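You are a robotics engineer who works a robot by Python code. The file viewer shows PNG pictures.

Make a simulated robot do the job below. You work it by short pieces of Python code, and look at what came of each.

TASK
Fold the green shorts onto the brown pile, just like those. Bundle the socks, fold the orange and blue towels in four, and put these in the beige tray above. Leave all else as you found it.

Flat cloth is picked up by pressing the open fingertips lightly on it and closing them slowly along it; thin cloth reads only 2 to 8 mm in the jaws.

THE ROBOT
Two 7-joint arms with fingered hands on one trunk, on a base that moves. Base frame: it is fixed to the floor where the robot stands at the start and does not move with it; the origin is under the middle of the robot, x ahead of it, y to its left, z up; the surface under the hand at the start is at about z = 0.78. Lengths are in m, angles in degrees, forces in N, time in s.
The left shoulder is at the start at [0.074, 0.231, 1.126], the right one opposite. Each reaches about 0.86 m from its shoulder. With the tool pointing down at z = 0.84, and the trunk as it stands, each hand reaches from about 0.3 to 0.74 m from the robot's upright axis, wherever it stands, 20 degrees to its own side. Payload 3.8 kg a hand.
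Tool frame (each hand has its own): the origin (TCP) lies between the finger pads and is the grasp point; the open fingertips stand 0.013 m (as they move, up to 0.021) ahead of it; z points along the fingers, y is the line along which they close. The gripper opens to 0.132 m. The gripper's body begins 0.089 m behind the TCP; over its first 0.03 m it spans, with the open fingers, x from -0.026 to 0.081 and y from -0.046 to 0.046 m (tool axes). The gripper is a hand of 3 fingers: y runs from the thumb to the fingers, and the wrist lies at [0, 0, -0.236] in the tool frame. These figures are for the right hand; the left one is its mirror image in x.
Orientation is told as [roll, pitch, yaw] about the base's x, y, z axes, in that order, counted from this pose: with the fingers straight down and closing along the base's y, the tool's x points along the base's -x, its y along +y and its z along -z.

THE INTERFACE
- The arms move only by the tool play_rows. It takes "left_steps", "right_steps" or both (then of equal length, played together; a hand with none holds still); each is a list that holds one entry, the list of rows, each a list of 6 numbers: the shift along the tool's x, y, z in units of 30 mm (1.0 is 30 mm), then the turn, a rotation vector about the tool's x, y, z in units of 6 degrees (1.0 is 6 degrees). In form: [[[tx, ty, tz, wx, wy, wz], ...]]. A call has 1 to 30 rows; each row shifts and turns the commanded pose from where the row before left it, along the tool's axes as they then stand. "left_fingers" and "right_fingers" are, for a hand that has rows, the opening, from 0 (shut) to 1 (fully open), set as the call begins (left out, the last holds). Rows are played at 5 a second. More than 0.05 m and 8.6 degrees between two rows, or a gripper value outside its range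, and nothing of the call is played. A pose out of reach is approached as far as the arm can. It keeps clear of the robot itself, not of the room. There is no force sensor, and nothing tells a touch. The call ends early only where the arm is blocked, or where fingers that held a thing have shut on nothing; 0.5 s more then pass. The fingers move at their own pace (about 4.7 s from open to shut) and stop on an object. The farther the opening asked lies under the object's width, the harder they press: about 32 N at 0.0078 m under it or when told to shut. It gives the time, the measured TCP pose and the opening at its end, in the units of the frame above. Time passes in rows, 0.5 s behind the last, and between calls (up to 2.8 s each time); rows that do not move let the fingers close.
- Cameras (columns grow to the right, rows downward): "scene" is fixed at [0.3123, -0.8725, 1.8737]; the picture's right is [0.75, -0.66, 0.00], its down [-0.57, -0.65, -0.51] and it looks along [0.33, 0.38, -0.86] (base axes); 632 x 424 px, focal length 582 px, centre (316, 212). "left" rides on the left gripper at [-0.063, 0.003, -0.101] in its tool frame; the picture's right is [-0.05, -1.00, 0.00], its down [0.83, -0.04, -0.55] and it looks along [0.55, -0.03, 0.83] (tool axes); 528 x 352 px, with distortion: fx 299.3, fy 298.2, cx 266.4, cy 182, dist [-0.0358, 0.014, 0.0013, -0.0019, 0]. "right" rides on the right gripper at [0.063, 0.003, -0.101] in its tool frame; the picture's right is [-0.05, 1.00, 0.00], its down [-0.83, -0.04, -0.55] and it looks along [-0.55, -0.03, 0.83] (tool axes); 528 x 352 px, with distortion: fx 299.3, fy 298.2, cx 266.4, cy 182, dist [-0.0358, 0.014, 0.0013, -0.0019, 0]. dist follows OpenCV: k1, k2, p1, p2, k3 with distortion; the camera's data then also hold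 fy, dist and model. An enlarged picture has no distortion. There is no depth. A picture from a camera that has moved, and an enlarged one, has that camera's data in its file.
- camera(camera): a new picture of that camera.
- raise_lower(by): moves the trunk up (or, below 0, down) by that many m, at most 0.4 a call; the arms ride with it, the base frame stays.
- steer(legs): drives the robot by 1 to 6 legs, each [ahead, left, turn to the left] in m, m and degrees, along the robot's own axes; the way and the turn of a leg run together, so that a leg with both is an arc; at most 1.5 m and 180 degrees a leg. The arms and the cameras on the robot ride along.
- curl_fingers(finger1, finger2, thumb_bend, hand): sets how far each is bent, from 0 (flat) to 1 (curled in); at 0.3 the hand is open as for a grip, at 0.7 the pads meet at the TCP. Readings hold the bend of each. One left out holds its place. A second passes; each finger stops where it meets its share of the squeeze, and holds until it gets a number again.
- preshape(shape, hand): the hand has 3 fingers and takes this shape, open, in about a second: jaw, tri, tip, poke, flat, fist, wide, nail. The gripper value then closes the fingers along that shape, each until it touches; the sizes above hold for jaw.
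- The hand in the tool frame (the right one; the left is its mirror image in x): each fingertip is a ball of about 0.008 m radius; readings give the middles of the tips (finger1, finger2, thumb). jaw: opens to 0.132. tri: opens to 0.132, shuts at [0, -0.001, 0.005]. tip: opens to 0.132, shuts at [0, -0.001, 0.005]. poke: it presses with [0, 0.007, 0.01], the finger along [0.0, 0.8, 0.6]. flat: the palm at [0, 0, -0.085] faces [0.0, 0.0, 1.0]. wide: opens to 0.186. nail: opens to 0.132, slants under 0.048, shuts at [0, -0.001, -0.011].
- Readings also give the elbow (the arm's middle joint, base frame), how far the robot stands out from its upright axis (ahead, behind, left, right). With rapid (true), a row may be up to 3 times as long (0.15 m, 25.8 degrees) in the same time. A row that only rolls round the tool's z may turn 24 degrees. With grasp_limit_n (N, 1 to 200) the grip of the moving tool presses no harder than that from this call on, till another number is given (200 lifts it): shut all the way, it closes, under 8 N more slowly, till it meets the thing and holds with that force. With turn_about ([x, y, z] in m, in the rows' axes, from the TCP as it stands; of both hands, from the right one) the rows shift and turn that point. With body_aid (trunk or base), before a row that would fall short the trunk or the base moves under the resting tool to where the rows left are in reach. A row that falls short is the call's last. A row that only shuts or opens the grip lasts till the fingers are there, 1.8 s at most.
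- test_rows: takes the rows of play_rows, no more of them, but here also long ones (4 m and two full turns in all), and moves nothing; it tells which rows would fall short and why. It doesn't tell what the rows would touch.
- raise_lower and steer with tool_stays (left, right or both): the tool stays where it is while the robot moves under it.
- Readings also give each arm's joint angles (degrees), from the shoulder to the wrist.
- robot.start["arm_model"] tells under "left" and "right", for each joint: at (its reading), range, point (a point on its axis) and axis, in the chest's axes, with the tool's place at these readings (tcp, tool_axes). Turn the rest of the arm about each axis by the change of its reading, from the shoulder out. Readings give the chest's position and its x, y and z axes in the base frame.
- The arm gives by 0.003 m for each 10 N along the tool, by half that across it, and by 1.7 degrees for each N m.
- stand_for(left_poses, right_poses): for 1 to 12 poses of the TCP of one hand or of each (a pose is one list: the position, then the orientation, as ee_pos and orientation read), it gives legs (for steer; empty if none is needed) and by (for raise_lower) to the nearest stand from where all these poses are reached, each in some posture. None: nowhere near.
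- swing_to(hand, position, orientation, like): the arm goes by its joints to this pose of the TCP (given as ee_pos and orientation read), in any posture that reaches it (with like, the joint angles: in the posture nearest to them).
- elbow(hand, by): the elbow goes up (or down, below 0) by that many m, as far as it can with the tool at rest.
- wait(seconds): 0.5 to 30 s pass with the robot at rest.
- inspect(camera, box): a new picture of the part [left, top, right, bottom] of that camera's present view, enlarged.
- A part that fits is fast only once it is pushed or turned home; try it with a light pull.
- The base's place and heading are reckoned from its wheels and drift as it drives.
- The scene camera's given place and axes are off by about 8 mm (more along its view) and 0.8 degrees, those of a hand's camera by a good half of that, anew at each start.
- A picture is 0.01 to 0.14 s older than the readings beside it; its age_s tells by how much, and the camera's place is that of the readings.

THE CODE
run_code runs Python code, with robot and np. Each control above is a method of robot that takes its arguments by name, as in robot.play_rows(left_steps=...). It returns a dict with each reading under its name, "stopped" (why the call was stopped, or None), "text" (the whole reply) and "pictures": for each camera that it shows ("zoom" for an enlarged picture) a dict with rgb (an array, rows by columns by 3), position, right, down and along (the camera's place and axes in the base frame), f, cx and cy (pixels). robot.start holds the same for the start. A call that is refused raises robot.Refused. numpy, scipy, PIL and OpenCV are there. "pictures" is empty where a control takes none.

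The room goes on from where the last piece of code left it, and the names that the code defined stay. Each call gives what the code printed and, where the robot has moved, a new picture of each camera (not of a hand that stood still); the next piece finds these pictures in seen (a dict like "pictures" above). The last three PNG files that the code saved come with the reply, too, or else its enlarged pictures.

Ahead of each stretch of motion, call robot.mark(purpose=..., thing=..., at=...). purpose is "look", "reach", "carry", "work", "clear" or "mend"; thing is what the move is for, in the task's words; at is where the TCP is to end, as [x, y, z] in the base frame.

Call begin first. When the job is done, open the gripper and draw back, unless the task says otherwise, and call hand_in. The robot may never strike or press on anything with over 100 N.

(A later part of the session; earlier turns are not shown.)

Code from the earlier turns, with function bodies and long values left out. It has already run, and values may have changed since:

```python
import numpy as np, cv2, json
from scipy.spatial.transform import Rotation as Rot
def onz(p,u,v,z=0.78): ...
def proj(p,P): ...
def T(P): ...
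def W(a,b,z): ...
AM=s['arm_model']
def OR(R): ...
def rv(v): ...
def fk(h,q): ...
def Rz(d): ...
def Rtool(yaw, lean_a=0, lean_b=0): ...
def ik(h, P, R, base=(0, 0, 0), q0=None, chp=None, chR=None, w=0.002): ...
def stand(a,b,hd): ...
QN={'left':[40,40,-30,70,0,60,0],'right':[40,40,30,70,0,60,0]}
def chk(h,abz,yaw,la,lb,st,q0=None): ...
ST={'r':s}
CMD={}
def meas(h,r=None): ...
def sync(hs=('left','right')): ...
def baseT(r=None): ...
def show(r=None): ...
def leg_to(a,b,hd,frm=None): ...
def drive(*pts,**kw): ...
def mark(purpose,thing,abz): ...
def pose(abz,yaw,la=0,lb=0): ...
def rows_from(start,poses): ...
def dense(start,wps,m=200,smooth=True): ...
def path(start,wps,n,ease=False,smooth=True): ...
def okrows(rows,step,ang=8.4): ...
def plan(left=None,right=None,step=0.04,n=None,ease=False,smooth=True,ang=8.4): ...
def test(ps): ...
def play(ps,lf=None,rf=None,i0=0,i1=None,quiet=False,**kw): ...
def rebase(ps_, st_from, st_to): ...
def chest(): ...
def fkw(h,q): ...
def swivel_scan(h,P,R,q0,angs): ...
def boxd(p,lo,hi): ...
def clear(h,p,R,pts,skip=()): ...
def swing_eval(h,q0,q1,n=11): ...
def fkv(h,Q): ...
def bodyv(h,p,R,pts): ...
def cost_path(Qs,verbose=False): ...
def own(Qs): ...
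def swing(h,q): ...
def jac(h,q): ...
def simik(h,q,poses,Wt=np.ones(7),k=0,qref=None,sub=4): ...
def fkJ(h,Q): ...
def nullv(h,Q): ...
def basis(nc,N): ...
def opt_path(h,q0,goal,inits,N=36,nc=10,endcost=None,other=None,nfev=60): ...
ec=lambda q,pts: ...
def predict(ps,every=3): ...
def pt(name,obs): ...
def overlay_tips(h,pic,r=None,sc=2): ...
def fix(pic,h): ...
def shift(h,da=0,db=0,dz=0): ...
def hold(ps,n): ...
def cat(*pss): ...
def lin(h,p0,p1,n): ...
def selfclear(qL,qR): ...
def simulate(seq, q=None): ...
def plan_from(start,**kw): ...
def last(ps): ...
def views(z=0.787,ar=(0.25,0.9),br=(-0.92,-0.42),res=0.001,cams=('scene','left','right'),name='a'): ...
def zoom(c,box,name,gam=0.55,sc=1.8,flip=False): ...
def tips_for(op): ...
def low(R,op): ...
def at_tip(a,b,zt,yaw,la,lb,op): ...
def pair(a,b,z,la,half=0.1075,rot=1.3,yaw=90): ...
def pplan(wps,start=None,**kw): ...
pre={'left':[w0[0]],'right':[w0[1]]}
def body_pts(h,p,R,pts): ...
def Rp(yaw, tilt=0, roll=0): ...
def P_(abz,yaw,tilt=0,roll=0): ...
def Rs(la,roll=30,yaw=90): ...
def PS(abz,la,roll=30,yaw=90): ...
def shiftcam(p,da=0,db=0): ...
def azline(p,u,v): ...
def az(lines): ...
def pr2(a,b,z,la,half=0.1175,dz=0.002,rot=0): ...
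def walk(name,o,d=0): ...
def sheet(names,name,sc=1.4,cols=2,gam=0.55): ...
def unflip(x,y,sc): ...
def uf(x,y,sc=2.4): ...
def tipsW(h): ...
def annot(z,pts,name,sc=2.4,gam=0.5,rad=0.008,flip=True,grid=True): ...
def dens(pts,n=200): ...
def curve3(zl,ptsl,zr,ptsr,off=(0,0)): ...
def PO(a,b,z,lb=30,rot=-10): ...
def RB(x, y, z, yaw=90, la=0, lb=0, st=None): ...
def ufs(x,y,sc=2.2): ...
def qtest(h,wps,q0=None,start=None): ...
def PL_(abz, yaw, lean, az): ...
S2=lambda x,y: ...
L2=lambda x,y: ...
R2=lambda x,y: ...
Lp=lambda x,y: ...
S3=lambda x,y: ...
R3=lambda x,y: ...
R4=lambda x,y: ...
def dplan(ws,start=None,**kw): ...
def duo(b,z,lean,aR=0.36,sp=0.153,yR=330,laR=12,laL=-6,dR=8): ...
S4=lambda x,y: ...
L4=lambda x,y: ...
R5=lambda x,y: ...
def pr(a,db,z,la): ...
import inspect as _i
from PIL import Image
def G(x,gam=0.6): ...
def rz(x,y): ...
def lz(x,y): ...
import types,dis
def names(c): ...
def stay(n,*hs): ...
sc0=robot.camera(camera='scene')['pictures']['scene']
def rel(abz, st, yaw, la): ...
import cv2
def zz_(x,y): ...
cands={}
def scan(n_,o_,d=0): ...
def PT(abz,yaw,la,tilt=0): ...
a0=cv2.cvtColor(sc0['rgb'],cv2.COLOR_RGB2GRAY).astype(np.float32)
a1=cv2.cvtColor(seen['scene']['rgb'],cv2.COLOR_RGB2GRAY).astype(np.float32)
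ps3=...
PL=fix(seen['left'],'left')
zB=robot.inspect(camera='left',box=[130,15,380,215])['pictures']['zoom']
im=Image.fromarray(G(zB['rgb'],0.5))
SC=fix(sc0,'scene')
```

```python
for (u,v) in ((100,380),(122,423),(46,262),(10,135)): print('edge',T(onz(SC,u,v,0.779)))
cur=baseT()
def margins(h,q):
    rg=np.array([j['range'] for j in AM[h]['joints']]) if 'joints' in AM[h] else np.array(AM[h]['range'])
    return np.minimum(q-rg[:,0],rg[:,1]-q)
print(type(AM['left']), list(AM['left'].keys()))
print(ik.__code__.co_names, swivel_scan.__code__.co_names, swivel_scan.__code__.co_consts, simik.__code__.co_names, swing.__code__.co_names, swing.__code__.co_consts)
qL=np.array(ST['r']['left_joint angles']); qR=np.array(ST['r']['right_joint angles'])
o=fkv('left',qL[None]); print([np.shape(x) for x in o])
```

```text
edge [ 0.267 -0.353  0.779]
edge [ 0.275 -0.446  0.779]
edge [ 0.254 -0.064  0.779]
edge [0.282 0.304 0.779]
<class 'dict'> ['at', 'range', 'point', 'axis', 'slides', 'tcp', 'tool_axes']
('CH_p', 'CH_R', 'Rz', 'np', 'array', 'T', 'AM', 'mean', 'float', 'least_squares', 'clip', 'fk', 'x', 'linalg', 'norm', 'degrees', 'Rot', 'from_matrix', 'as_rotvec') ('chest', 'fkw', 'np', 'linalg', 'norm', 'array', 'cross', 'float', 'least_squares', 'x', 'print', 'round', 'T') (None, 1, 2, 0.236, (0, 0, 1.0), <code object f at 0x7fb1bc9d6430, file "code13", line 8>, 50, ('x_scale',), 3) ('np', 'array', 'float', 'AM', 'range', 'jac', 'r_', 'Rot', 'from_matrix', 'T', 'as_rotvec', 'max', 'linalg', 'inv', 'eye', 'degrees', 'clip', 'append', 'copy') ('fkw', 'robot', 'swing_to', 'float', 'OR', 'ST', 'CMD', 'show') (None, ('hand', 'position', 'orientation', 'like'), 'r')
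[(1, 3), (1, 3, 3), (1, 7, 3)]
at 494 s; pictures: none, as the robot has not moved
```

```python
from scipy.optimize import least_squares as lsq
o=fkw('left',qL); print([np.shape(x) for x in o], T(o[0]))
RG={h:np.array(AM[h]['range'],float) for h in ('left','right')}
def solve(h,P,q0,fixj=None):
    def res(q):
        p,R,_=fkw(h,q)
        r=np.r_[(p-P[0])*100,Rot.from_matrix(R@P[1].T).as_rotvec()*20,(q-q0)*1e-4]
        if fixj is not None: r=np.r_[r,(q[fixj[0]]-fixj[1])*0.2]
        return r
    s=lsq(res,np.clip(q0,RG[h][:,0]+1,RG[h][:,1]-1),bounds=(RG[h][:,0],RG[h][:,1]),x_scale=30,max_nfev=60)
    return s.x,np.linalg.norm(s.fun[:6])
def mg(h,q): return np.minimum(q-RG[h][:,0],RG[h][:,1]-q)
cur=baseT()
for x in (0.52,0.62):
  for la in (45,55):
    print('x',x,'lean',la)
    P=RB(x,0.065,0.775,90,la,0,cur)
    for q3 in (-30,-50,-70,-90,-110):
        q,e_=solve('left',P,np.array([80,50,q3,100,-130,70,90.]),(2,q3))
        print('  L',np.round(q),'err %.2f'%e_,'m',round(mg('left',q).min()),'elb',np.round(T(fkw('left',q)[2][3])-[cur[0],cur[1],0],2))
    P=RB(x,-0.065,0.775,90,la,0,cur)
    for q3,q5,q7 in ((30,130,80),(50,130,80),(70,130,80),(90,130,80),(70,-50,-90),(30,-50,-90),(-120,-130,130)):
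        q,e_=solve('right',P,np.array([80,50,q3,100,q5,70*np.sign(1 if q7>0 else -1),q7*1.]),(2,q3))
        print('  R',np.round(q),'err %.2f'%e_,'m',round(mg('right',q).min()),'elb',np.round(T(fkw('right',q)[2][3])-[cur[0],cur[1],0],2))
```

```text
[(3,), (3, 3), (7, 3)] [0.754 0.136 1.25 ]
x 0.52 lean 45
  L [  55.   32.  -40.  118. -164.   93.   60.] err 3.42 m 0 elb [0.27 0.35 0.87]
  L [  64.   38.  -55.  118. -164.   93.   75.] err 1.77 m 0 elb [0.3  0.36 0.91]
  L [  75.   42.  -71.  119. -164.   91.   90.] err 0.23 m 0 elb [0.33 0.36 0.95]
  L [  92.   45.  -90.  119. -158.   85.  107.] err 0.00 m 6 elb [0.37 0.35 1.03]
  L [ 109.   42. -110.  119. -152.   77.  123.] err 0.00 m 12 elb [0.39 0.31 1.11]
  R [ 35. -23.   3. 116. 161.  83.  -6.] err 3.79 m 0 elb [ 0.12 -0.1   0.81]
  R [ 41. -23.  10. 115. 164.  88. -10.] err 5.67 m 0 elb [ 0.14 -0.1   0.82]
  R [ 48. -23.  18. 111. 164.  94. -13.] err 7.85 m 0 elb [ 0.18 -0.09  0.83]
  R [133. -23. 147. 110. 139.  69. -88.] err 11.13 m 0 elb [ 0.3  -0.    1.13]
  R [  46.  -23.    9.  108.  -23.  -90. -172.] err 7.31 m 0 elb [ 0.17 -0.09  0.83]
  R [  36.  -23.   -2.  112.  -28.  -82. -172.] err 3.53 m 0 elb [ 0.12 -0.1   0.81]
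  R [ 118.   37. -120.  119. -149.   72.  133.] err 0.00 m 15 elb [ 0.39 -0.28  1.15]
x 0.52 lean 55
  L [  55.   37.  -43.  120. -164.   86.   62.] err 5.89 m 0 elb [0.26 0.37 0.88]
  L [  68.   42.  -60.  120. -164.   89.   79.] err 4.44 m 0 elb [0.31 0.37 0.93]
  L [  80.   43.  -76.  119. -164.   90.   95.] err 3.01 m 0 elb [0.35 0.36 0.98]
  L [  92.   42.  -93.  119. -164.   90.  110.] err 1.59 m 0 elb [0.37 0.33 1.03]
  L [ 104.   39. -110.  119. -164.   87.  127.] err 0.21 m 0 elb [0.39 0.3  1.08]
  R [ 26. -23.  -0. 118. 164.  67.  -8.] err 3.96 m 0 elb [ 0.08 -0.11  0.8 ]
  R [ 31. -23.   4. 117. 164.  72.  -9.] err 5.31 m 0 elb [ 0.1  -0.1   0.81]
  R [ 38. -23.   9. 115. 164.  79. -11.] err 7.25 m 0 elb [ 0.13 -0.1   0.82]
  R [ 127.  -23.  147.  114.  157.   79. -103.] err 12.23 m 0 elb [ 0.31 -0.01  1.1 ]
  R [  35.  -23.    2.  112.  -23.  -74. -172.] err 6.97 m 0 elb [ 0.12 -0.1   0.81]
  R [  27.  -23.   -6.  114.  -29.  -65. -172.] err 3.36 m 0 elb [ 0.08 -0.1   0.81]
  R [ 113.   35. -120.  119. -161.   84.  137.] err 0.00 m 3 elb [ 0.4  -0.28  1.11]
x 0.62 lean 45
  L [  63.   28.  -37.   98. -164.   82.   53.] err 2.32 m 0 elb [0.3  0.32 0.88]
  L [  69.   34.  -52.   98. -164.   80.   67.] err 0.59 m 0 elb [0.32 0.33 0.92]
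  L [  81.   40.  -70.   99. -158.   76.   83.] err 0.00 m 6 elb [0.35 0.34 0.98]
  L [  96.   43.  -90.   99. -151.   69.   98.] err 0.00 m 13 elb [0.38 0.33 1.05]
  L [ 111.   40. -110.   99. -146.   61.  113.] err 0.00 m 18 elb [0.39 0.3  1.12]
  R [ 53. -23.  16.  96. 155.  74.  -4.] err 2.11 m 0 elb [ 0.19 -0.09  0.84]
  R [ 59. -23.  24.  93. 159.  77. -10.] err 4.34 m 0 elb [ 0.22 -0.09  0.86]
  R [ 68. -23.  38.  87. 159.  80. -18.] err 7.21 m 0 elb [ 0.25 -0.08  0.89]
  R [102. -23.  90.  66. 128.  69. -29.] err 11.21 m 0 elb [ 0.31 -0.04  1.01]
  R [  71.  -23.   30.   76.  -36.  -77. -172.] err 7.47 m 0 elb [ 0.25 -0.07  0.9 ]
  R [  53.  -23.   12.   92.  -32.  -73. -172.] err 2.44 m 0 elb [ 0.19 -0.09  0.85]
  R [ 118.   37. -120.   99. -144.   56.  121.] err 0.00 m 20 elb [ 0.4  -0.28  1.15]
x 0.62 lean 55
  L [  62.   33.  -40.  101. -164.   74.   56.] err 4.60 m 0 elb [0.29 0.34 0.89]
  L [  71.   38.  -57.  101. -164.   76.   72.] err 3.16 m 0 elb [0.33 0.35 0.94]
  L [  82.   41.  -73.  101. -164.   75.   88.] err 1.80 m 0 elb [0.35 0.34 0.98]
  L [  93.   42.  -91.  101. -164.   73.  104.] err 0.54 m 0 elb [0.38 0.33 1.03]
  L [ 107.   39. -110.  101. -161.   69.  120.] err 0.00 m 3 elb [0.39 0.3  1.09]
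  R [ 45. -23.  12.  99. 159.  60.  -5.] err 2.46 m 0 elb [ 0.16 -0.1   0.83]
  R [ 49. -23.  19.  97. 164.  64. -12.] err 4.51 m 0 elb [ 0.18 -0.09  0.84]
  R [ 58. -23.  29.  92. 164.  69. -17.] err 7.07 m 0 elb [ 0.21 -0.09  0.86]
  R [ 97. -23.  91.  77. 152.  71. -52.] err 13.27 m 0 elb [ 0.31 -0.05  0.98]
  R [  56.  -23.   18.   88.  -30.  -64. -172.] err 6.24 m 0 elb [ 0.21 -0.09  0.85]
  R [  45.  -23.    8.   95.  -31.  -59. -172.] err 2.28 m 0 elb [ 0.16 -0.09  0.83]
  R [ 114.   35. -120.  101. -158.   66.  130.] err 0.00 m 6 elb [ 0.4  -0.28  1.12]
at 494 s; pictures: none, as the robot has not moved
```

```python
seenpts={}
ids=set()
for n_,o_ in cands.items():
    if id(o_['rgb']) in ids: continue
    ids.add(id(o_['rgb'])); Hh,Ww=o_['rgb'].shape[:2]; k=0
    for P in [(-0.6,bb,0.0) for bb in (-0.5,-0.2,0.1)]:
        d=W(*P)-np.array(o_['position']); zc=d@np.array(o_['along'])
        if zc<=0.02: continue
        u=o_['cx']+o_['f']*(d@np.array(o_['right']))/zc; v=o_['cy']+o_['f']*(d@np.array(o_['down']))/zc
        if 0<u<Ww and 0<v<Hh: k+=1
    if k: seenpts[n_]=k
print(seenpts)
cur=baseT(); stB=(-0.31,-0.195,0); LA=47; hb=0.065; cB=-0.195
def two(a,b,z,la,half=hb,dzr=0): return dict(left=PS((a,b+half,z),la,0),right=PS((a,b-half,z+dzr),la,0))
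def tplan(ws,start=None,**kw):
    d=dict(left=[w['left'] for w in ws],right=[w['right'] for w in ws])
    return plan_from(start,**d,**kw) if start else plan(**d,**kw)
rb=rebase({h:[CMD[h]] for h in CMD},cur,stB); st0={h:rb[h][0] for h in rb}
print({h:np.round(T(v[0]),3) for h,v in st0.items()})
pre=two(0.235,cB,0.825,LA)
pt1=plan_from(st0,left=[pose((0.29,0.03,1.07),45,40),PS((0.215,cB+hb+0.02,0.885),LA,0),pre['left']],right=[PS((0.195,cB-hb-0.02,0.88),42,0),pre['right']],step=0.04,ease=True)
pt2=tplan([two(0.283,cB,0.772,LA),two(0.255,cB,0.772,LA),two(0.265,cB,0.80,LA)],start=last(pt1),step=0.02)
stC=(0.07,-0.007,0)
pt3=tplan([two(0.25,cB,0.95,45),two(0.26,cB,1.33,55)],start=last(pt2),step=0.04)
s3={h:rebase({h:[last(pt3)[h]]},stB,stC)[h][0] for h in ('left','right')}
pt4=tplan([two(0.79,-0.007,1.335,62),two(0.87,-0.007,1.28,62),two(0.83,-0.007,1.23,48),two(0.785,-0.007,1.185,38)],start=s3,step=0.03)
print(len(pt1['left']),len(pt2['left']),len(pt3['left']),len(pt4['left']))
simulate([('ride',stB),('rows',pt1),('rows',pt2),('rows',pt3),('ride',stC),('rows',pt4)])
```

```text
{'s.left': 3, 'P1.left': 3, 'P2.left': 2, 'zlf': 3, 'zlp': 1, 'pl4': 3}
Traceback (most recent call last):
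  File "code222", line 19, in <module>
    rb=rebase({h:[CMD[h]] for h in CMD},cur,stB); st0={h:rb[h][0] for h in rb}
  File "code12", line 6, in rebase
    return [(Rr_@(P-np.array([x0,y0,0]))+np.array([x1,y1,0]),Rr_@R) for P,R in ps_]
                                                                        ^^^
ValueError: too many values to unpack (expected 2)
at 494 s; pictures: none, as the robot has not moved
```

```python
outs=[]
for n_ in ('P1.left','P2.left','pl4','zlf'):
    o_=cands[n_]; a_=cv2.resize(G(o_['rgb'],0.5),(660,440))
    sx=660/o_['rgb'].shape[1]
    for P in [(aa,bb,0.0) for aa in (-0.3,-0.6,-0.8) for bb in (-0.5,-0.2,0.1)]:
        d=W(*P)-np.array(o_['position'])
        if d@np.array(o_['along'])>0.02:
            u,v=proj(o_,W(*P))
            if abs(u)<2000 and abs(v)<2000: cv2.circle(a_,(int(u*sx),int(v*sx)),4,(255,0,0) if P[0]==-0.6 else (0,255,0),-1)
    outs.append(a_)
Image.fromarray(np.vstack([np.hstack(outs[:2]),np.hstack(outs[2:])])).save('floor.png')
st0={h:rebase([CMD[h]],cur,stB)[0] for h in CMD}
print({h:np.round(T(v[0]),3) for h,v in st0.items()})
pre=two(0.235,cB,0.825,LA)
pt1=plan_from(st0,left=[pose((0.29,0.03,1.07),45,40),PS((0.215,cB+hb+0.02,0.885),LA,0),pre['left']],right=[PS((0.195,cB-hb-0.02,0.88),42,0),pre['right']],step=0.04,ease=True)
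pt2=tplan([two(0.283,cB,0.772,LA),two(0.255,cB,0.772,LA),two(0.265,cB,0.80,LA)],start=last(pt1),step=0.02)
stC=(0.07,-0.007,0)
pt3=tplan([two(0.25,cB,0.95,45),two(0.26,cB,1.33,55)],start=last(pt2),step=0.04)
s3={h:rebase([last(pt3)[h]],stB,stC)[0] for h in ('left','right')}
pt4=tplan([two(0.79,-0.007,1.335,62),two(0.87,-0.007,1.28,62),two(0.83,-0.007,1.23,48),two(0.785,-0.007,1.185,38)],start=s3,step=0.03)
print(len(pt1['left']),len(pt2['left']),len(pt3['left']),len(pt4['left']))
simulate([('ride',stB),('rows',pt1),('rows',pt2),('rows',pt3),('ride',stC),('rows',pt4)])
```

```text
{'left': array([0.371, 0.155, 1.25 ]), 'right': array([ 0.198, -0.334,  0.93 ])}
19 14 14 16
ride -> {'left': array([0.371, 0.155, 1.25 ]), 'right': array([ 0.198, -0.334,  0.93 ])}
rows left 19 q [  86.   45.  -74.  119. -157.   90.   94.] err 0.000 lim [43. 68. 73. 13.  7. 20. 78.] {'shelf': 0.327, 'rail': 0.669, 'wall': 0.552, 'table': 0.051, 'lwall': 0.794, 'shelf2': 0.337} elb [0.046 0.168 1.011]
rows right 19 q [ 125.   40. -120.  119. -145.   69.  130.] err 0.000 lim [26. 63. 26. 14. 19. 45. 42.] {'shelf': 0.48, 'rail': 0.626, 'wall': 0.682, 'table': 0.051, 'lwall': 1.33, 'shelf2': 0.724} elb [ 0.079 -0.478  1.191]
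   self (0.026, [0.137, 0.123]) hand dist max 0.593
rows left 14 q [  85.   44.  -75.  112. -159.   83.   92.] err 0.000 lim [85. 65. 70. 28.  1. 29. 78.] {'shelf': 0.476, 'rail': 0.637, 'wall': 0.634, 'table': -0.013, 'lwall': 0.902, 'shelf2': 0.601} elb [0.045 0.162 1.003]
rows right 14 q [ 122.   38. -121.  111. -146.   65.  128.] err 0.000 lim [46. 59. 25. 29. 14. 48. 41.] {'shelf': 0.476, 'rail': 0.595, 'wall': 0.634, 'table': -0.013, 'lwall': 1.33, 'shelf2': 0.711} elb [ 0.084 -0.474  1.17 ]
   self (0.026, [0.144, 0.119]) hand dist max 0.130
rows left 14 q [ 136.   47.  -48.   88. -118.  108.   60.] err 0.000 lim [34. 69. 74. 23. 10.  7. 81.] {'shelf': 0.433, 'rail': 0.643, 'wall': 0.657, 'table': 0.048, 'lwall': 0.9, 'shelf2': 0.579} elb [0.036 0.106 1.285]
rows right 14 q [ 170.   55. -102.   89.  -87.   76.   67.] err 0.000 lim [ 0. 64. 27. 23. 23. 39. 46.] {'shelf': 0.433, 'rail': 0.601, 'wall': 0.657, 'table': 0.048, 'lwall': 1.33, 'shelf2': 0.69} elb [-0.07  -0.516  1.392]
   self (0.026, [0.107, 0.105]) hand dist max 0.130
ride -> {'left': array([0.64 , 0.058, 1.33 ]), 'right': array([ 0.64 , -0.072,  1.33 ])}
rows left 16 q [ 127.   35.  -53.   54. -119.   93.   42.] err 0.000 lim [ 34.  52.  91.  33.  33.  11. 115.] {'shelf': 0.002, 'rail': 0.43, 'wall': 0.047, 'table': 0.314, 'lwall': 0.778, 'shelf2': 0.158} elb [0.452 0.238 1.223]
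rows right 16 q [ 146.   40. -100.   55.  -81.   72.   46.] err 0.000 lim [  2.  55.  43.  34.  71.  41. 107.] {'shelf': 0.002, 'rail': 0.273, 'wall': 0.047, 'table': 0.32, 'lwall': 1.142, 'shelf2': 0.323} elb [ 0.414 -0.256  1.304]
   self (0.026, [0.094, 0.094]) hand dist max 0.130
at 494 s; pictures: floor.png
```

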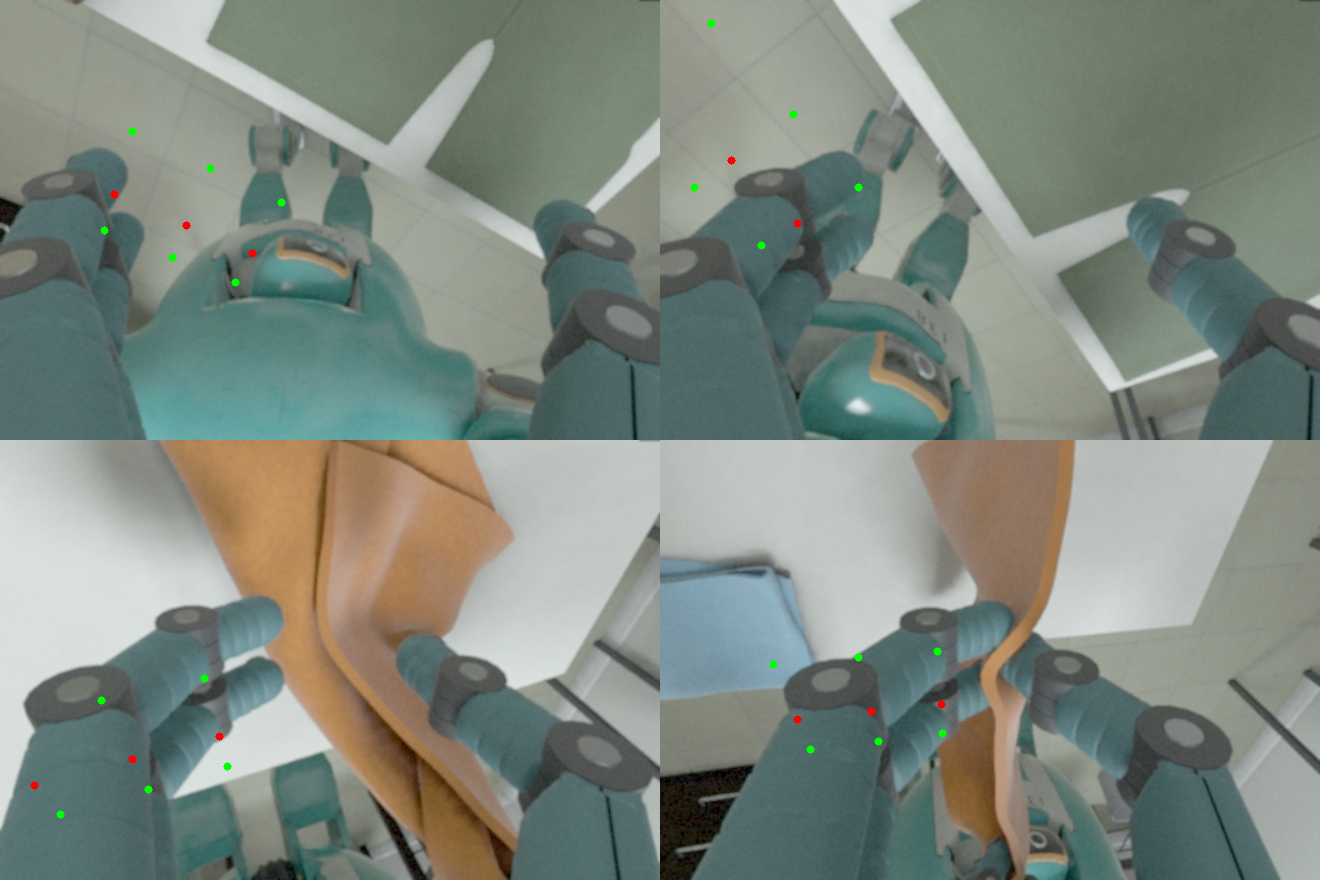

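```python
stB=(-0.33,-0.195,0); LA=45
mark('reach','blue towel',(0.275,-0.195,0.775))
drive(stB)
cur=baseT()
pre=two(0.228,cB,0.822,LA)
pt1=plan(left=[pose((0.275,0.03,1.07),45,38),PS((0.20,cB+hb+0.02,0.885),LA-2,0),pre['left']],right=[PS((0.185,cB-hb-0.02,0.875),40,0),pre['right']],step=0.04,ease=True)
pt2=tplan([two(0.28,cB,0.772,LA),two(0.252,cB,0.772,LA),two(0.265,cB,0.80,LA)],start=last(pt1),step=0.03)
print(len(pt1['left']),len(pt2['left']))
simulate([('rows',pt1),('rows',pt2)]); test(cat(pt1,pt2))
```

```text
[[-0.40181147383815274, 0.013970325776316515, 0.40000000000000036]]
t 496.9 stopped None base [-0.346 -0.202  0.1  ] chest [-0.3456, -0.1359, 1.1059]
  left tcp [0.3375, 0.1521, 1.2499] dev mm [0.0, 0.0, 0.0] ang 0.0 z [0.61, 0.0, -0.79] y [-0.01, 1.0, -0.0] open 0.1022 bend [0.39, 0.39, 0.39] 
     tips [[-0.0125, 0.059, 0.0046], [0.0131, 0.0589, 0.0052], [0.0002, -0.0601, 0.0032]] q [129.0, 68.7, -59.8, 58.2, -100.0, 91.9, -71.7] elb [-0.035  0.215  1.254]
  right tcp [0.1646, -0.337, 0.9302] dev mm [0.0, 0.0, 0.0] ang 0.0 z [0.47, 0.06, -0.88] y [-0.87, -0.12, -0.47] open 0.0689 bend [0.49, 0.49, 0.49] 
     tips [[0.0116, 0.0437, 0.0039], [-0.0115, 0.0414, 0.0052], [0.0004, -0.0447, 0.0033]] q [144.6, 66.1, -121.1, 126.3, -105.4, 51.5, 86.8] elb [-0.041 -0.593  1.287]
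19 9
rows left 19 q [  87.   46.  -73.  114. -153.   85.   90.] err 0.000 lim [43. 69. 74. 19. 11. 24. 82.] {'shelf': 0.358, 'rail': 0.674, 'wall': 0.583, 'table': 0.054, 'lwall': 0.806, 'shelf2': 0.367} elb [0.015 0.164 1.018]
rows right 19 q [ 125.   40. -119.  113. -141.   64.  125.] err 0.000 lim [26. 63. 26. 17. 23. 51. 47.] {'shelf': 0.501, 'rail': 0.634, 'wall': 0.687, 'table': 0.054, 'lwall': 1.33, 'shelf2': 0.728} elb [ 0.045 -0.481  1.19 ]
   self (0.026, [0.148, 0.123]) hand dist max 0.594
rows left 9 q [  86.   44.  -74.  104. -154.   78.   87.] err 0.000 lim [84. 65. 71. 36.  6. 35. 82.] {'shelf': 0.478, 'rail': 0.638, 'wall': 0.635, 'table': -0.013, 'lwall': 0.91, 'shelf2': 0.618} elb [0.017 0.155 1.011]
rows right 9 q [ 122.   38. -120.  103. -141.   58.  122.] err 0.000 lim [47. 59. 26. 37. 19. 55. 47.] {'shelf': 0.478, 'rail': 0.596, 'wall': 0.635, 'table': -0.013, 'lwall': 1.33, 'shelf2': 0.712} elb [ 0.05  -0.474  1.17 ]
   self (0.026, [0.142, 0.118]) hand dist max 0.130
28 rows: every row is in reach
left fingertips at the last pose, as now bent (base frame): [[0.2, -0.159, 0.754], [0.196, -0.182, 0.754], [0.28, -0.186, 0.839]]
right fingertips at the last pose, as now bent (base frame): [[0.182, -0.312, 0.766], [0.187, -0.289, 0.767], [0.244, -0.312, 0.828]]
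at 497 s; pictures: scene, right, left
```

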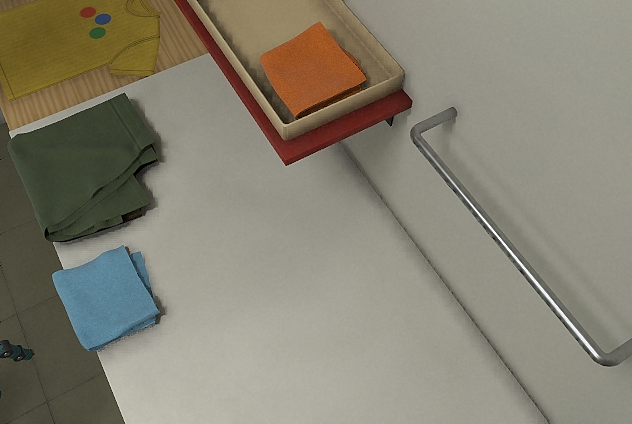

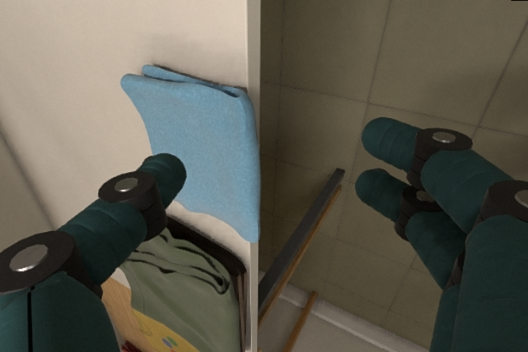

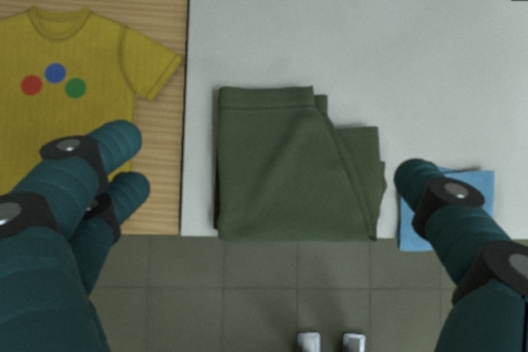

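```python
PL=fix(seen['left'],'left'); PR=fix(seen['right'],'right'); SC=fix(seen['scene'],'scene')
print('L edge',[np.round(T(onz(PL,u,v,0.779)),3).tolist() for u,v in ((190,236),(388,238),(520,240))])
print('L towel',[np.round(T(onz(PL,u,v,0.787)),3).tolist() for u,v in ((400,250),(433,251),(494,171),(440,168))])
print('R edge',[np.round(T(onz(PR,u,v,0.779)),3).tolist() for u,v in ((247,10),(248,80),(251,260))])
print('R towel',[np.round(T(onz(PR,u,v,z)),3).tolist() for u,v,z in ((248,93,0.787),(259,238,0.787),(122,80,0.795),(143,68,0.783))])
zB=robot.inspect(camera='right',box=[105,50,330,255])['pictures']['zoom']; ZB=fix(zB,'right')
im=Image.fromarray(G(zB['rgb'],0.7)[::-1,::-1]); im.resize((int(im.width*2.4),int(im.height*2.4)),Image.LANCZOS).save('zB.png')
zA=robot.inspect(camera='scene',box=[30,235,185,362])['pictures']['zoom']; ZA=fix(zA,'scene')
Image.fromarray(G(zA['rgb'],0.7)).resize((1264,848),Image.LANCZOS).save('zA.png')
views(z=0.785,ar=(0.2,0.46),br=(-0.36,-0.04),res=0.0007,cams=('scene','left','right'),name='a')
```

```text
L edge [[0.258, 0.281, 0.779], [0.271, -0.109, 0.779], [0.278, -0.388, 0.779]]
L towel [[0.249, -0.13, 0.787], [0.25, -0.198, 0.787], [0.416, -0.327, 0.787], [0.416, -0.211, 0.787]]
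R edge [[0.268, -0.37, 0.779], [0.266, -0.312, 0.779], [0.252, -0.057, 0.779]]
R towel [[0.261, -0.304, 0.787], [0.238, -0.12, 0.787], [0.421, -0.284, 0.795], [0.397, -0.299, 0.783]]
at 497 s; pictures: zB.png, zA.png, a.png
```

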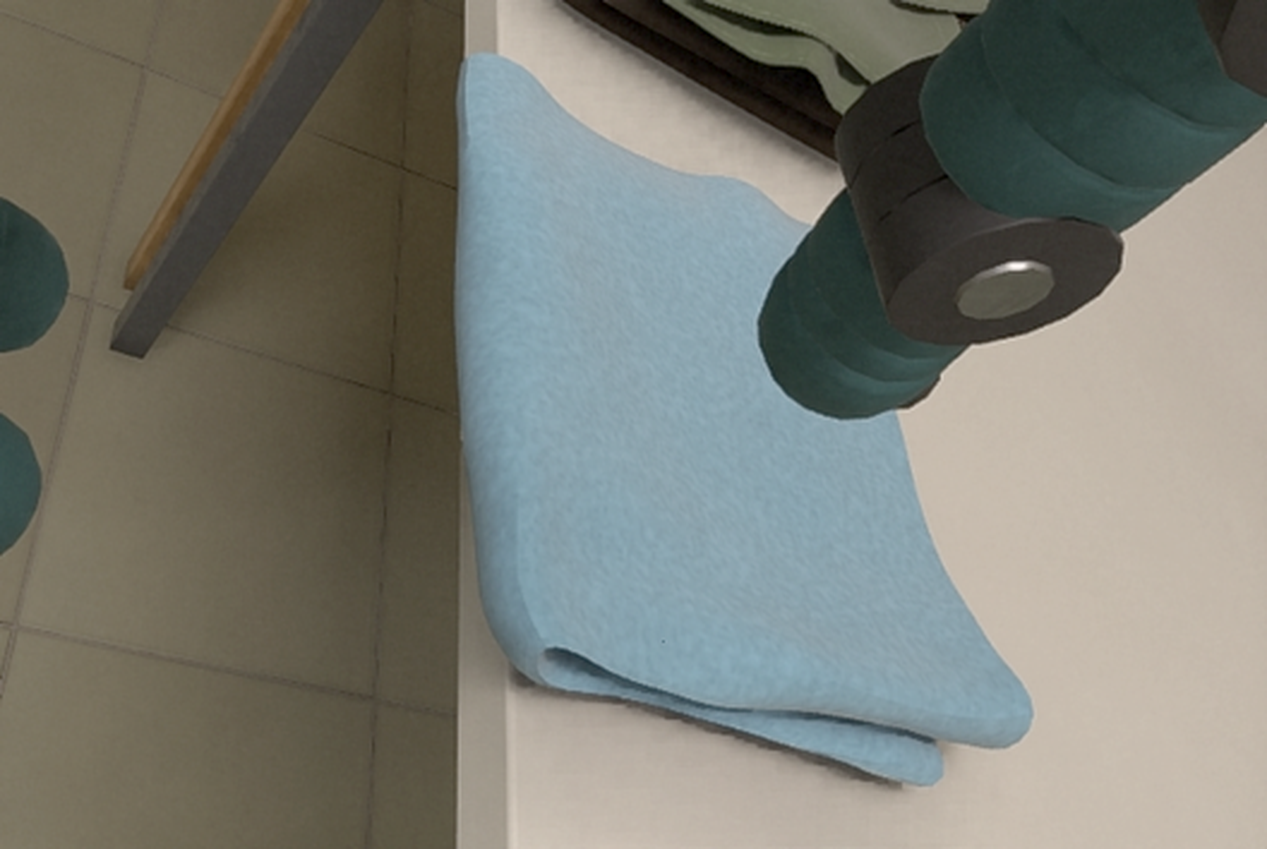

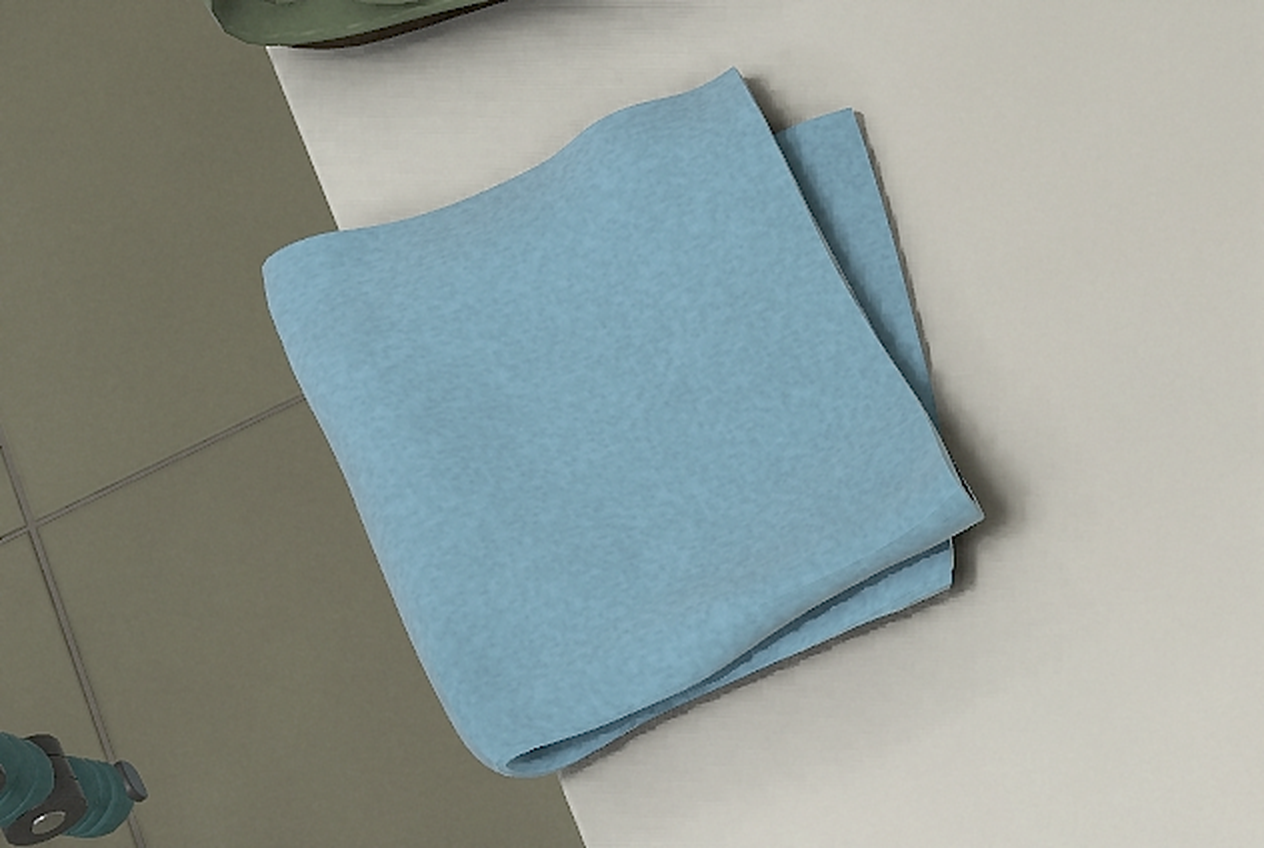

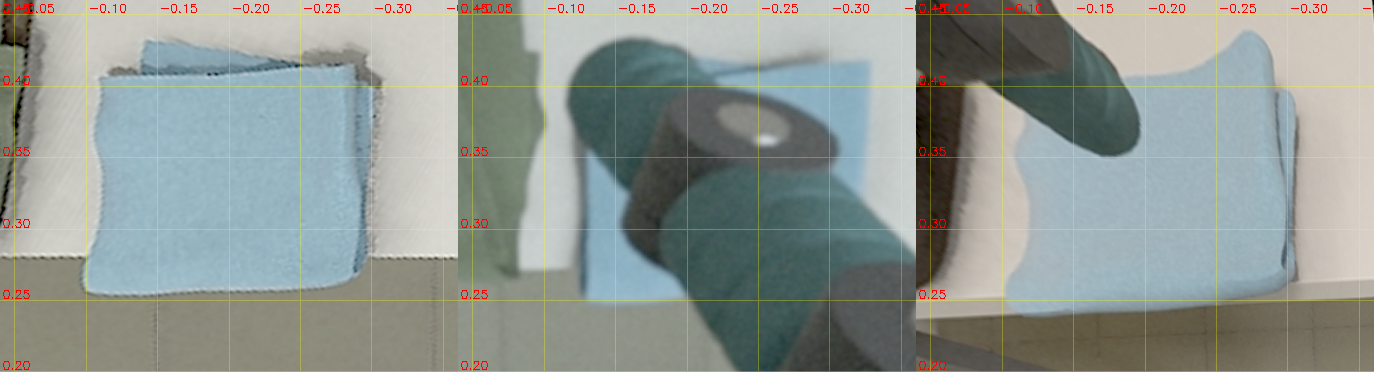

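```python
cB=-0.217
def two(a,b,z,la,half=0.065,dar=0.0,dzr=0.0): return dict(left=PS((a,b+half,z),la,0),right=PS((a+dar,b-half,z+dzr),la,0))
pre=two(0.218,cB,0.818,LA,dar=0.002)
pt1=plan(left=[pose((0.27,0.02,1.07),45,38),PS((0.19,cB+hb+0.02,0.882),LA-2,0),pre['left']],right=[PS((0.178,cB-hb-0.02,0.873),40,0),pre['right']],step=0.04,ease=True)
simulate([('rows',pt1)])
play(pt1,lf=0.05,rf=0.05)
```

```text
rows left 20 q [  88.   42.  -75.  113. -154.   87.   93.] err 0.000 lim [43. 65. 72. 19. 10. 21. 79.] {'shelf': 0.358, 'rail': 0.675, 'wall': 0.584, 'table': 0.06, 'lwall': 0.809, 'shelf2': 0.367} elb [0.022 0.144 1.014]
rows right 20 q [ 124.   44. -120.  116. -144.   64.  125.] err 0.000 lim [26. 67. 26. 16. 20. 50. 47.] {'shelf': 0.51, 'rail': 0.639, 'wall': 0.695, 'table': 0.058, 'lwall': 1.352, 'shelf2': 0.75} elb [ 0.042 -0.502  1.187]
   self (0.026, [0.142, 0.13]) hand dist max 0.595
t 501.3 stopped None base [-0.346 -0.202  0.1  ] chest [-0.3456, -0.1358, 1.1061]
  left tcp [0.2185, -0.1517, 0.8176] dev mm [0.5, 0.3, -0.4] ang 0.2 z [0.71, -0.0, -0.71] y [-0.71, 0.0, -0.71] open 0.05 bend [0.55, 0.55, 0.55] 
     tips [[-0.0125, 0.0325, 0.0042], [0.0122, 0.0341, 0.0056], [0.0002, -0.0341, 0.004]] q [87.4, 42.1, -74.5, 113.1, -154.2, 87.1, 91.9] elb [0.021 0.145 1.012]
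  right tcp [0.2197, -0.2819, 0.8177] dev mm [-0.3, 0.1, -0.3] ang 0.1 z [0.71, -0.0, -0.71] y [-0.71, 0.0, -0.71] open 0.0493 bend [0.55, 0.55, 0.55] 
     tips [[0.0114, 0.0336, 0.0058], [-0.0115, 0.0326, 0.0053], [-0.0004, -0.0341, 0.0042]] q [123.4, 44.0, -119.3, 116.3, -144.1, 64.6, 124.7] elb [ 0.042 -0.504  1.185]
at 501 s; pictures: scene, right, left
```

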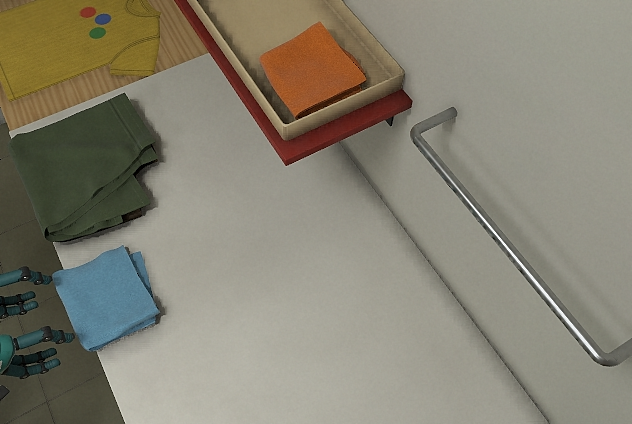

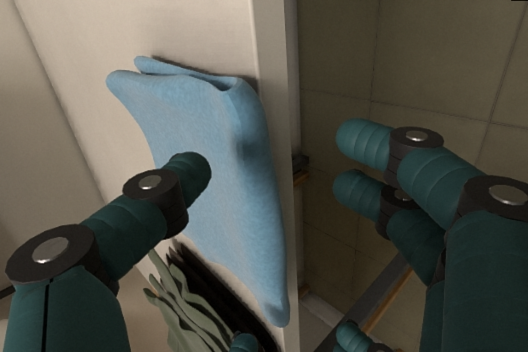

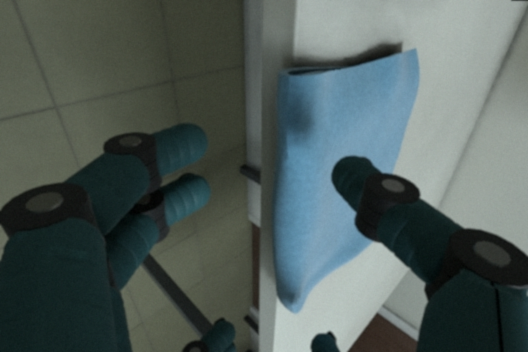

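```python
PL=fix(seen['left'],'left'); PR=fix(seen['right'],'right')
zl_=robot.inspect(camera='left',box=[200,20,440,180])['pictures']['zoom']; ZL=fix(zl_,'left')
zr_=robot.inspect(camera='right',box=[95,20,335,180])['pictures']['zoom']; ZR=fix(zr_,'right')
for Z,nm in ((ZL,'zl'),(ZR,'zr')):
    a_=cv2.resize(G(Z['rgb'],0.65),None,fx=2.4,fy=2.4,interpolation=cv2.INTER_CUBIC)
    b0=-0.11 if nm=='zl' else -0.325
    for aa in np.arange(0.24,0.311,0.01):
        u,v=proj(Z,W(aa,b0,0.779)); cv2.circle(a_,(int(u*2.4),int(v*2.4)),3,(255,0,0),-1); cv2.putText(a_,'%d'%round(aa*100),(int(u*2.4)-10,int(v*2.4)-8),0,0.45,(255,0,0),1)
    Image.fromarray(a_).save(nm+'.png')
print(ZL['rgb'].shape)
```

```text
(354, 528, 3)
at 501 s; pictures: zl.png, zr.png
```

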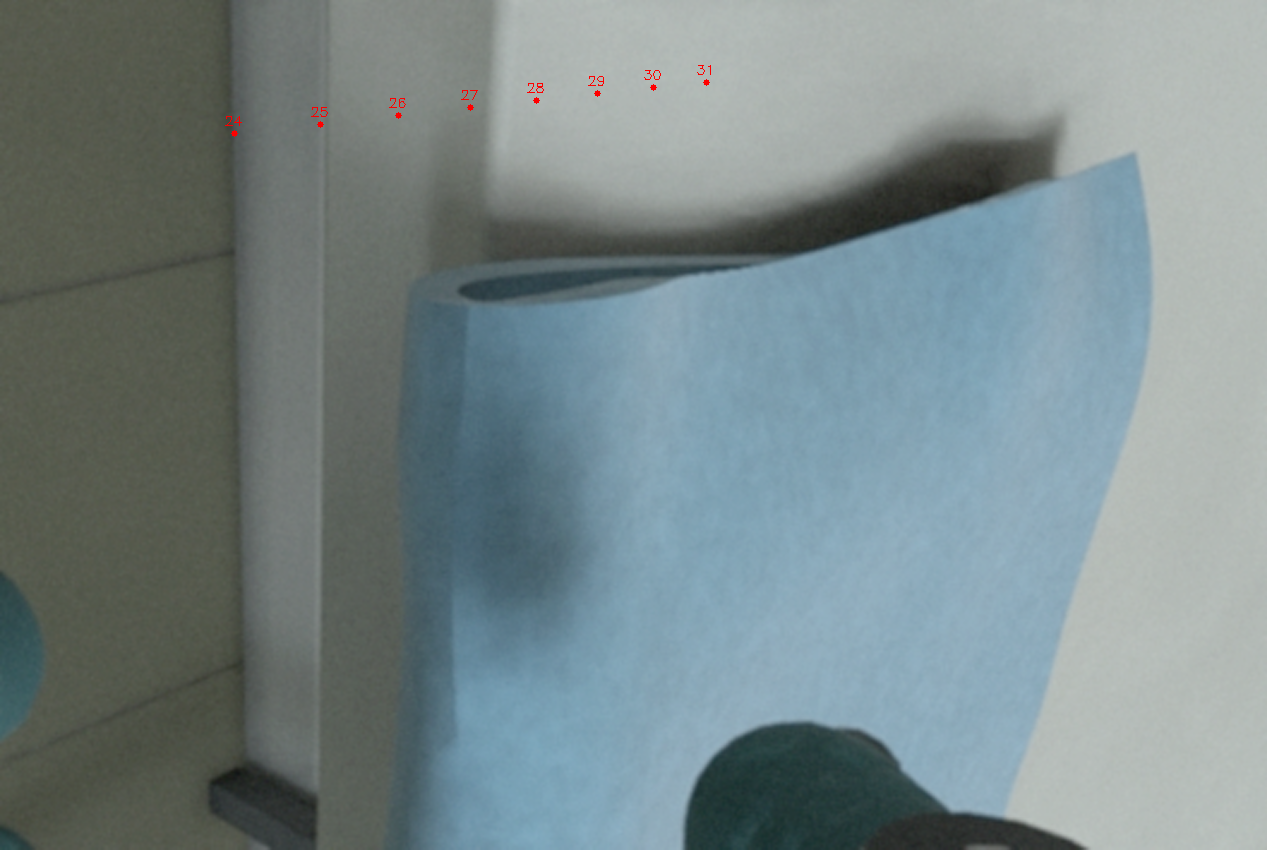

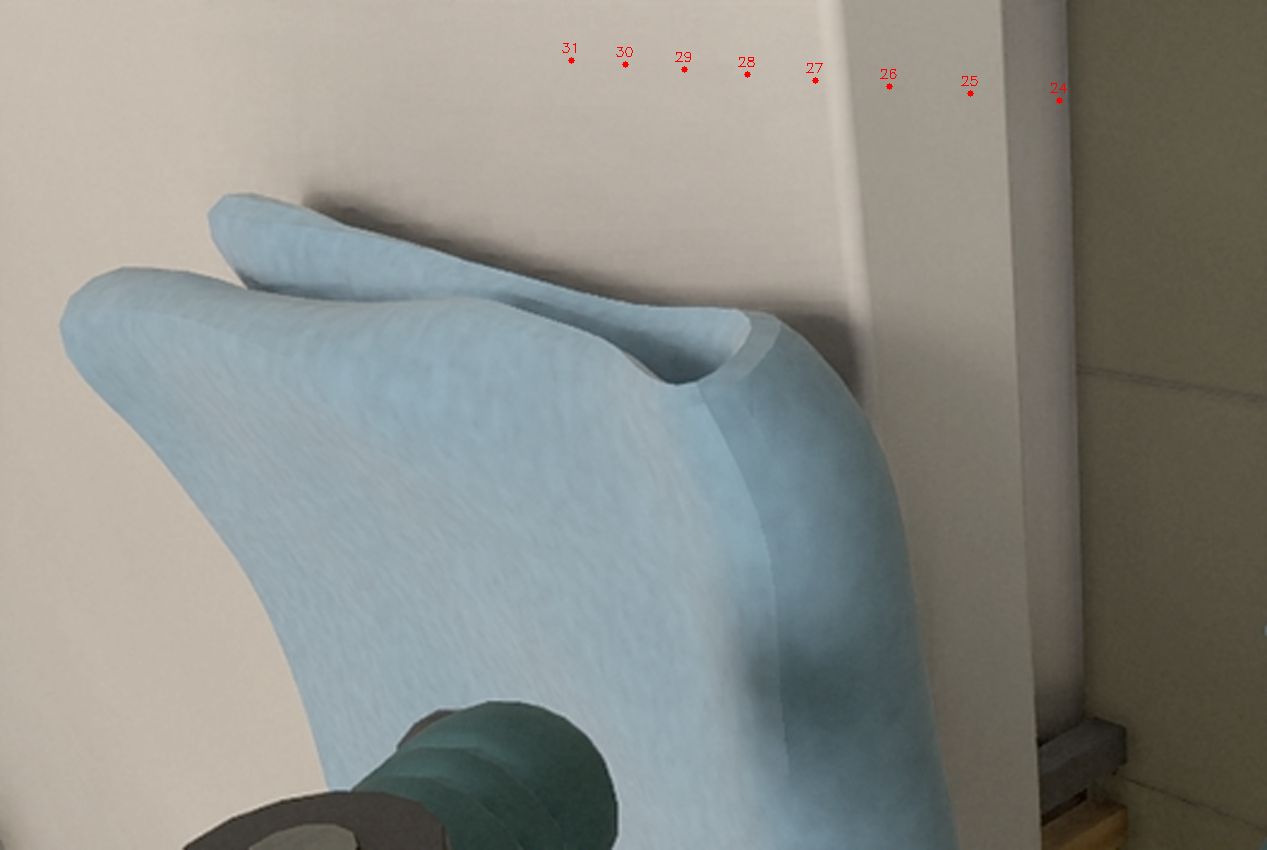

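```python
kw=dict(dar=-0.005,dzr=-0.003)
pu=tplan([two(0.25,cB,0.798,LA,dar=-0.002,dzr=-0.001),two(0.277,cB,0.788,LA,**kw),two(0.280,cB,0.772,LA,**kw)],step=0.012,ease=True)
pv=tplan([two(0.251,cB,0.772,LA,**kw)],start=last(pu),step=0.006,ease=True)
print(len(pu['left']),len(pv['left']))
for p,R in pu['left']: print(np.round(T(p+R@np.array([0,0.0335,0.005]))[[0,2]],3),np.round(T(p+R@np.array([0,-0.034,0.004]))[[0,2]],3))
simulate([('rows',pu),('rows',pv)]); test(cat(pu,pv))
```

```text
11 7
[0.202 0.788] [0.249 0.836]
[0.207 0.784] [0.254 0.833]
[0.213 0.78 ] [0.26  0.828]
[0.221 0.776] [0.268 0.824]
[0.229 0.771] [0.276 0.82 ]
[0.239 0.768] [0.286 0.816]
[0.249 0.765] [0.296 0.814]
[0.256 0.762] [0.303 0.81 ]
[0.258 0.757] [0.305 0.805]
[0.26 0.75] [0.307 0.799]
[0.26  0.745] [0.307 0.793]
rows left 11 q [  86.   38.  -76.   96. -156.   75.   88.] err 0.000 lim [83. 61. 71. 32.  8. 28. 80.] {'shelf': 0.473, 'rail': 0.627, 'wall': 0.635, 'table': -0.013, 'lwall': 0.924, 'shelf2': 0.629} elb [0.022 0.127 0.997]
rows right 11 q [ 117.   39. -120.  100. -146.   56.  121.] err 0.000 lim [47. 62. 27. 29. 18. 51. 47.] {'shelf': 0.479, 'rail': 0.595, 'wall': 0.64, 'table': -0.008, 'lwall': 1.352, 'shelf2': 0.729} elb [ 0.051 -0.489  1.144]
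   self (0.026, [0.136, 0.126]) hand dist max 0.130
rows left 7 q [  85.   39.  -77.  102. -158.   79.   90.] err 0.000 lim [84. 61. 70. 42.  6. 36. 82.] {'shelf': 0.481, 'rail': 0.632, 'wall': 0.638, 'table': -0.01, 'lwall': 0.933, 'shelf2': 0.634} elb [0.018 0.135 0.993]
rows right 7 q [ 117.   40. -120.  107. -148.   61.  125.] err 0.000 lim [53. 62. 27. 37. 16. 54. 47.] {'shelf': 0.487, 'rail': 0.6, 'wall': 0.643, 'table': -0.005, 'lwall': 1.352, 'shelf2': 0.734} elb [ 0.05  -0.493  1.146]
   self (0.026, [0.136, 0.126]) hand dist max 0.130
18 rows: every row is in reach
left fingertips at the last pose, as now bent (base frame): [[0.2, -0.181, 0.745], [0.196, -0.205, 0.745], [0.244, -0.202, 0.793]]
right fingertips at the last pose, as now bent (base frame): [[0.166, -0.332, 0.742], [0.17, -0.308, 0.742], [0.214, -0.329, 0.79]]
at 501 s; pictures: scene
```

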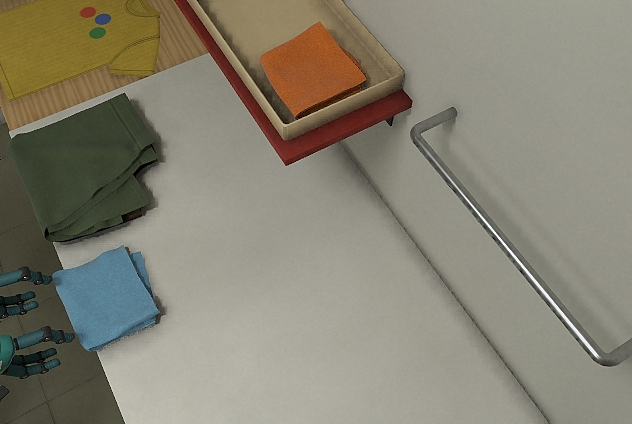

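```python
play(pu)
dz={h:meas(h)[0][2]-CMD[h][0][2] for h in CMD}; print(dz)
if min(dz.values())>0.0012:
    mark('work','blue towel',(0.25,cB,0.772))
    play(pv)
```

```text
t 504.0 stopped None base [-0.346 -0.202  0.1  ] chest [-0.3467, -0.1358, 1.1056]
  left tcp [0.2789, -0.1531, 0.7761] dev mm [-1.1, -1.1, 4.1] ang 0.7 z [0.71, -0.0, -0.7] y [-0.7, 0.0, -0.71] open 0.0528 bend [0.55, 0.55, 0.53] 
     tips [[-0.0125, 0.0325, 0.0042], [0.0122, 0.0341, 0.0056], [0.0003, -0.0361, 0.0046]] q [86.5, 38.4, -76.2, 96.8, -156.3, 74.5, 88.0] elb [0.022 0.128 0.998]
  right tcp [0.2743, -0.2813, 0.7716] dev mm [-0.7, 0.7, 2.6] ang 0.3 z [0.71, 0.0, -0.7] y [-0.7, 0.0, -0.71] open 0.0514 bend [0.55, 0.55, 0.54] 
     tips [[0.0114, 0.0336, 0.0058], [-0.0115, 0.0326, 0.0053], [-0.0003, -0.0364, 0.0036]] q [117.4, 39.4, -120.5, 100.7, -146.4, 55.9, 121.8] elb [ 0.051 -0.489  1.146]
{'left': np.float64(0.0041000000000001036), 'right': np.float64(0.0025999999999998247)}
t 505.9 stopped None base [-0.346 -0.202  0.1  ] chest [-0.3462, -0.136, 1.1059]
  left tcp [0.2531, -0.1525, 0.7771] dev mm [2.1, -0.5, 5.1] ang 0.9 z [0.72, -0.0, -0.7] y [-0.7, -0.0, -0.72] open 0.0504 bend [0.55, 0.55, 0.55] 
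     tips [[-0.0125, 0.0325, 0.0042], [0.0122, 0.0341, 0.0056], [-0.0002, -0.0338, 0.0039]] q [85.1, 39.5, -76.4, 102.7, -158.3, 78.6, 90.5] elb [0.017 0.136 0.994]
  right tcp [0.2473, -0.2811, 0.7724] dev mm [1.3, 0.9, 3.4] ang 0.5 z [0.71, 0.0, -0.7] y [-0.7, 0.0, -0.71] open 0.0497 bend [0.55, 0.55, 0.55] 
     tips [[0.0114, 0.0336, 0.0058], [-0.0115, 0.0326, 0.0053], [-0.0003, -0.0335, 0.0034]] q [117.7, 40.0, -120.8, 106.6, -148.5, 60.4, 125.4] elb [ 0.051 -0.491  1.149]
at 506 s; pictures: scene, right, left
```

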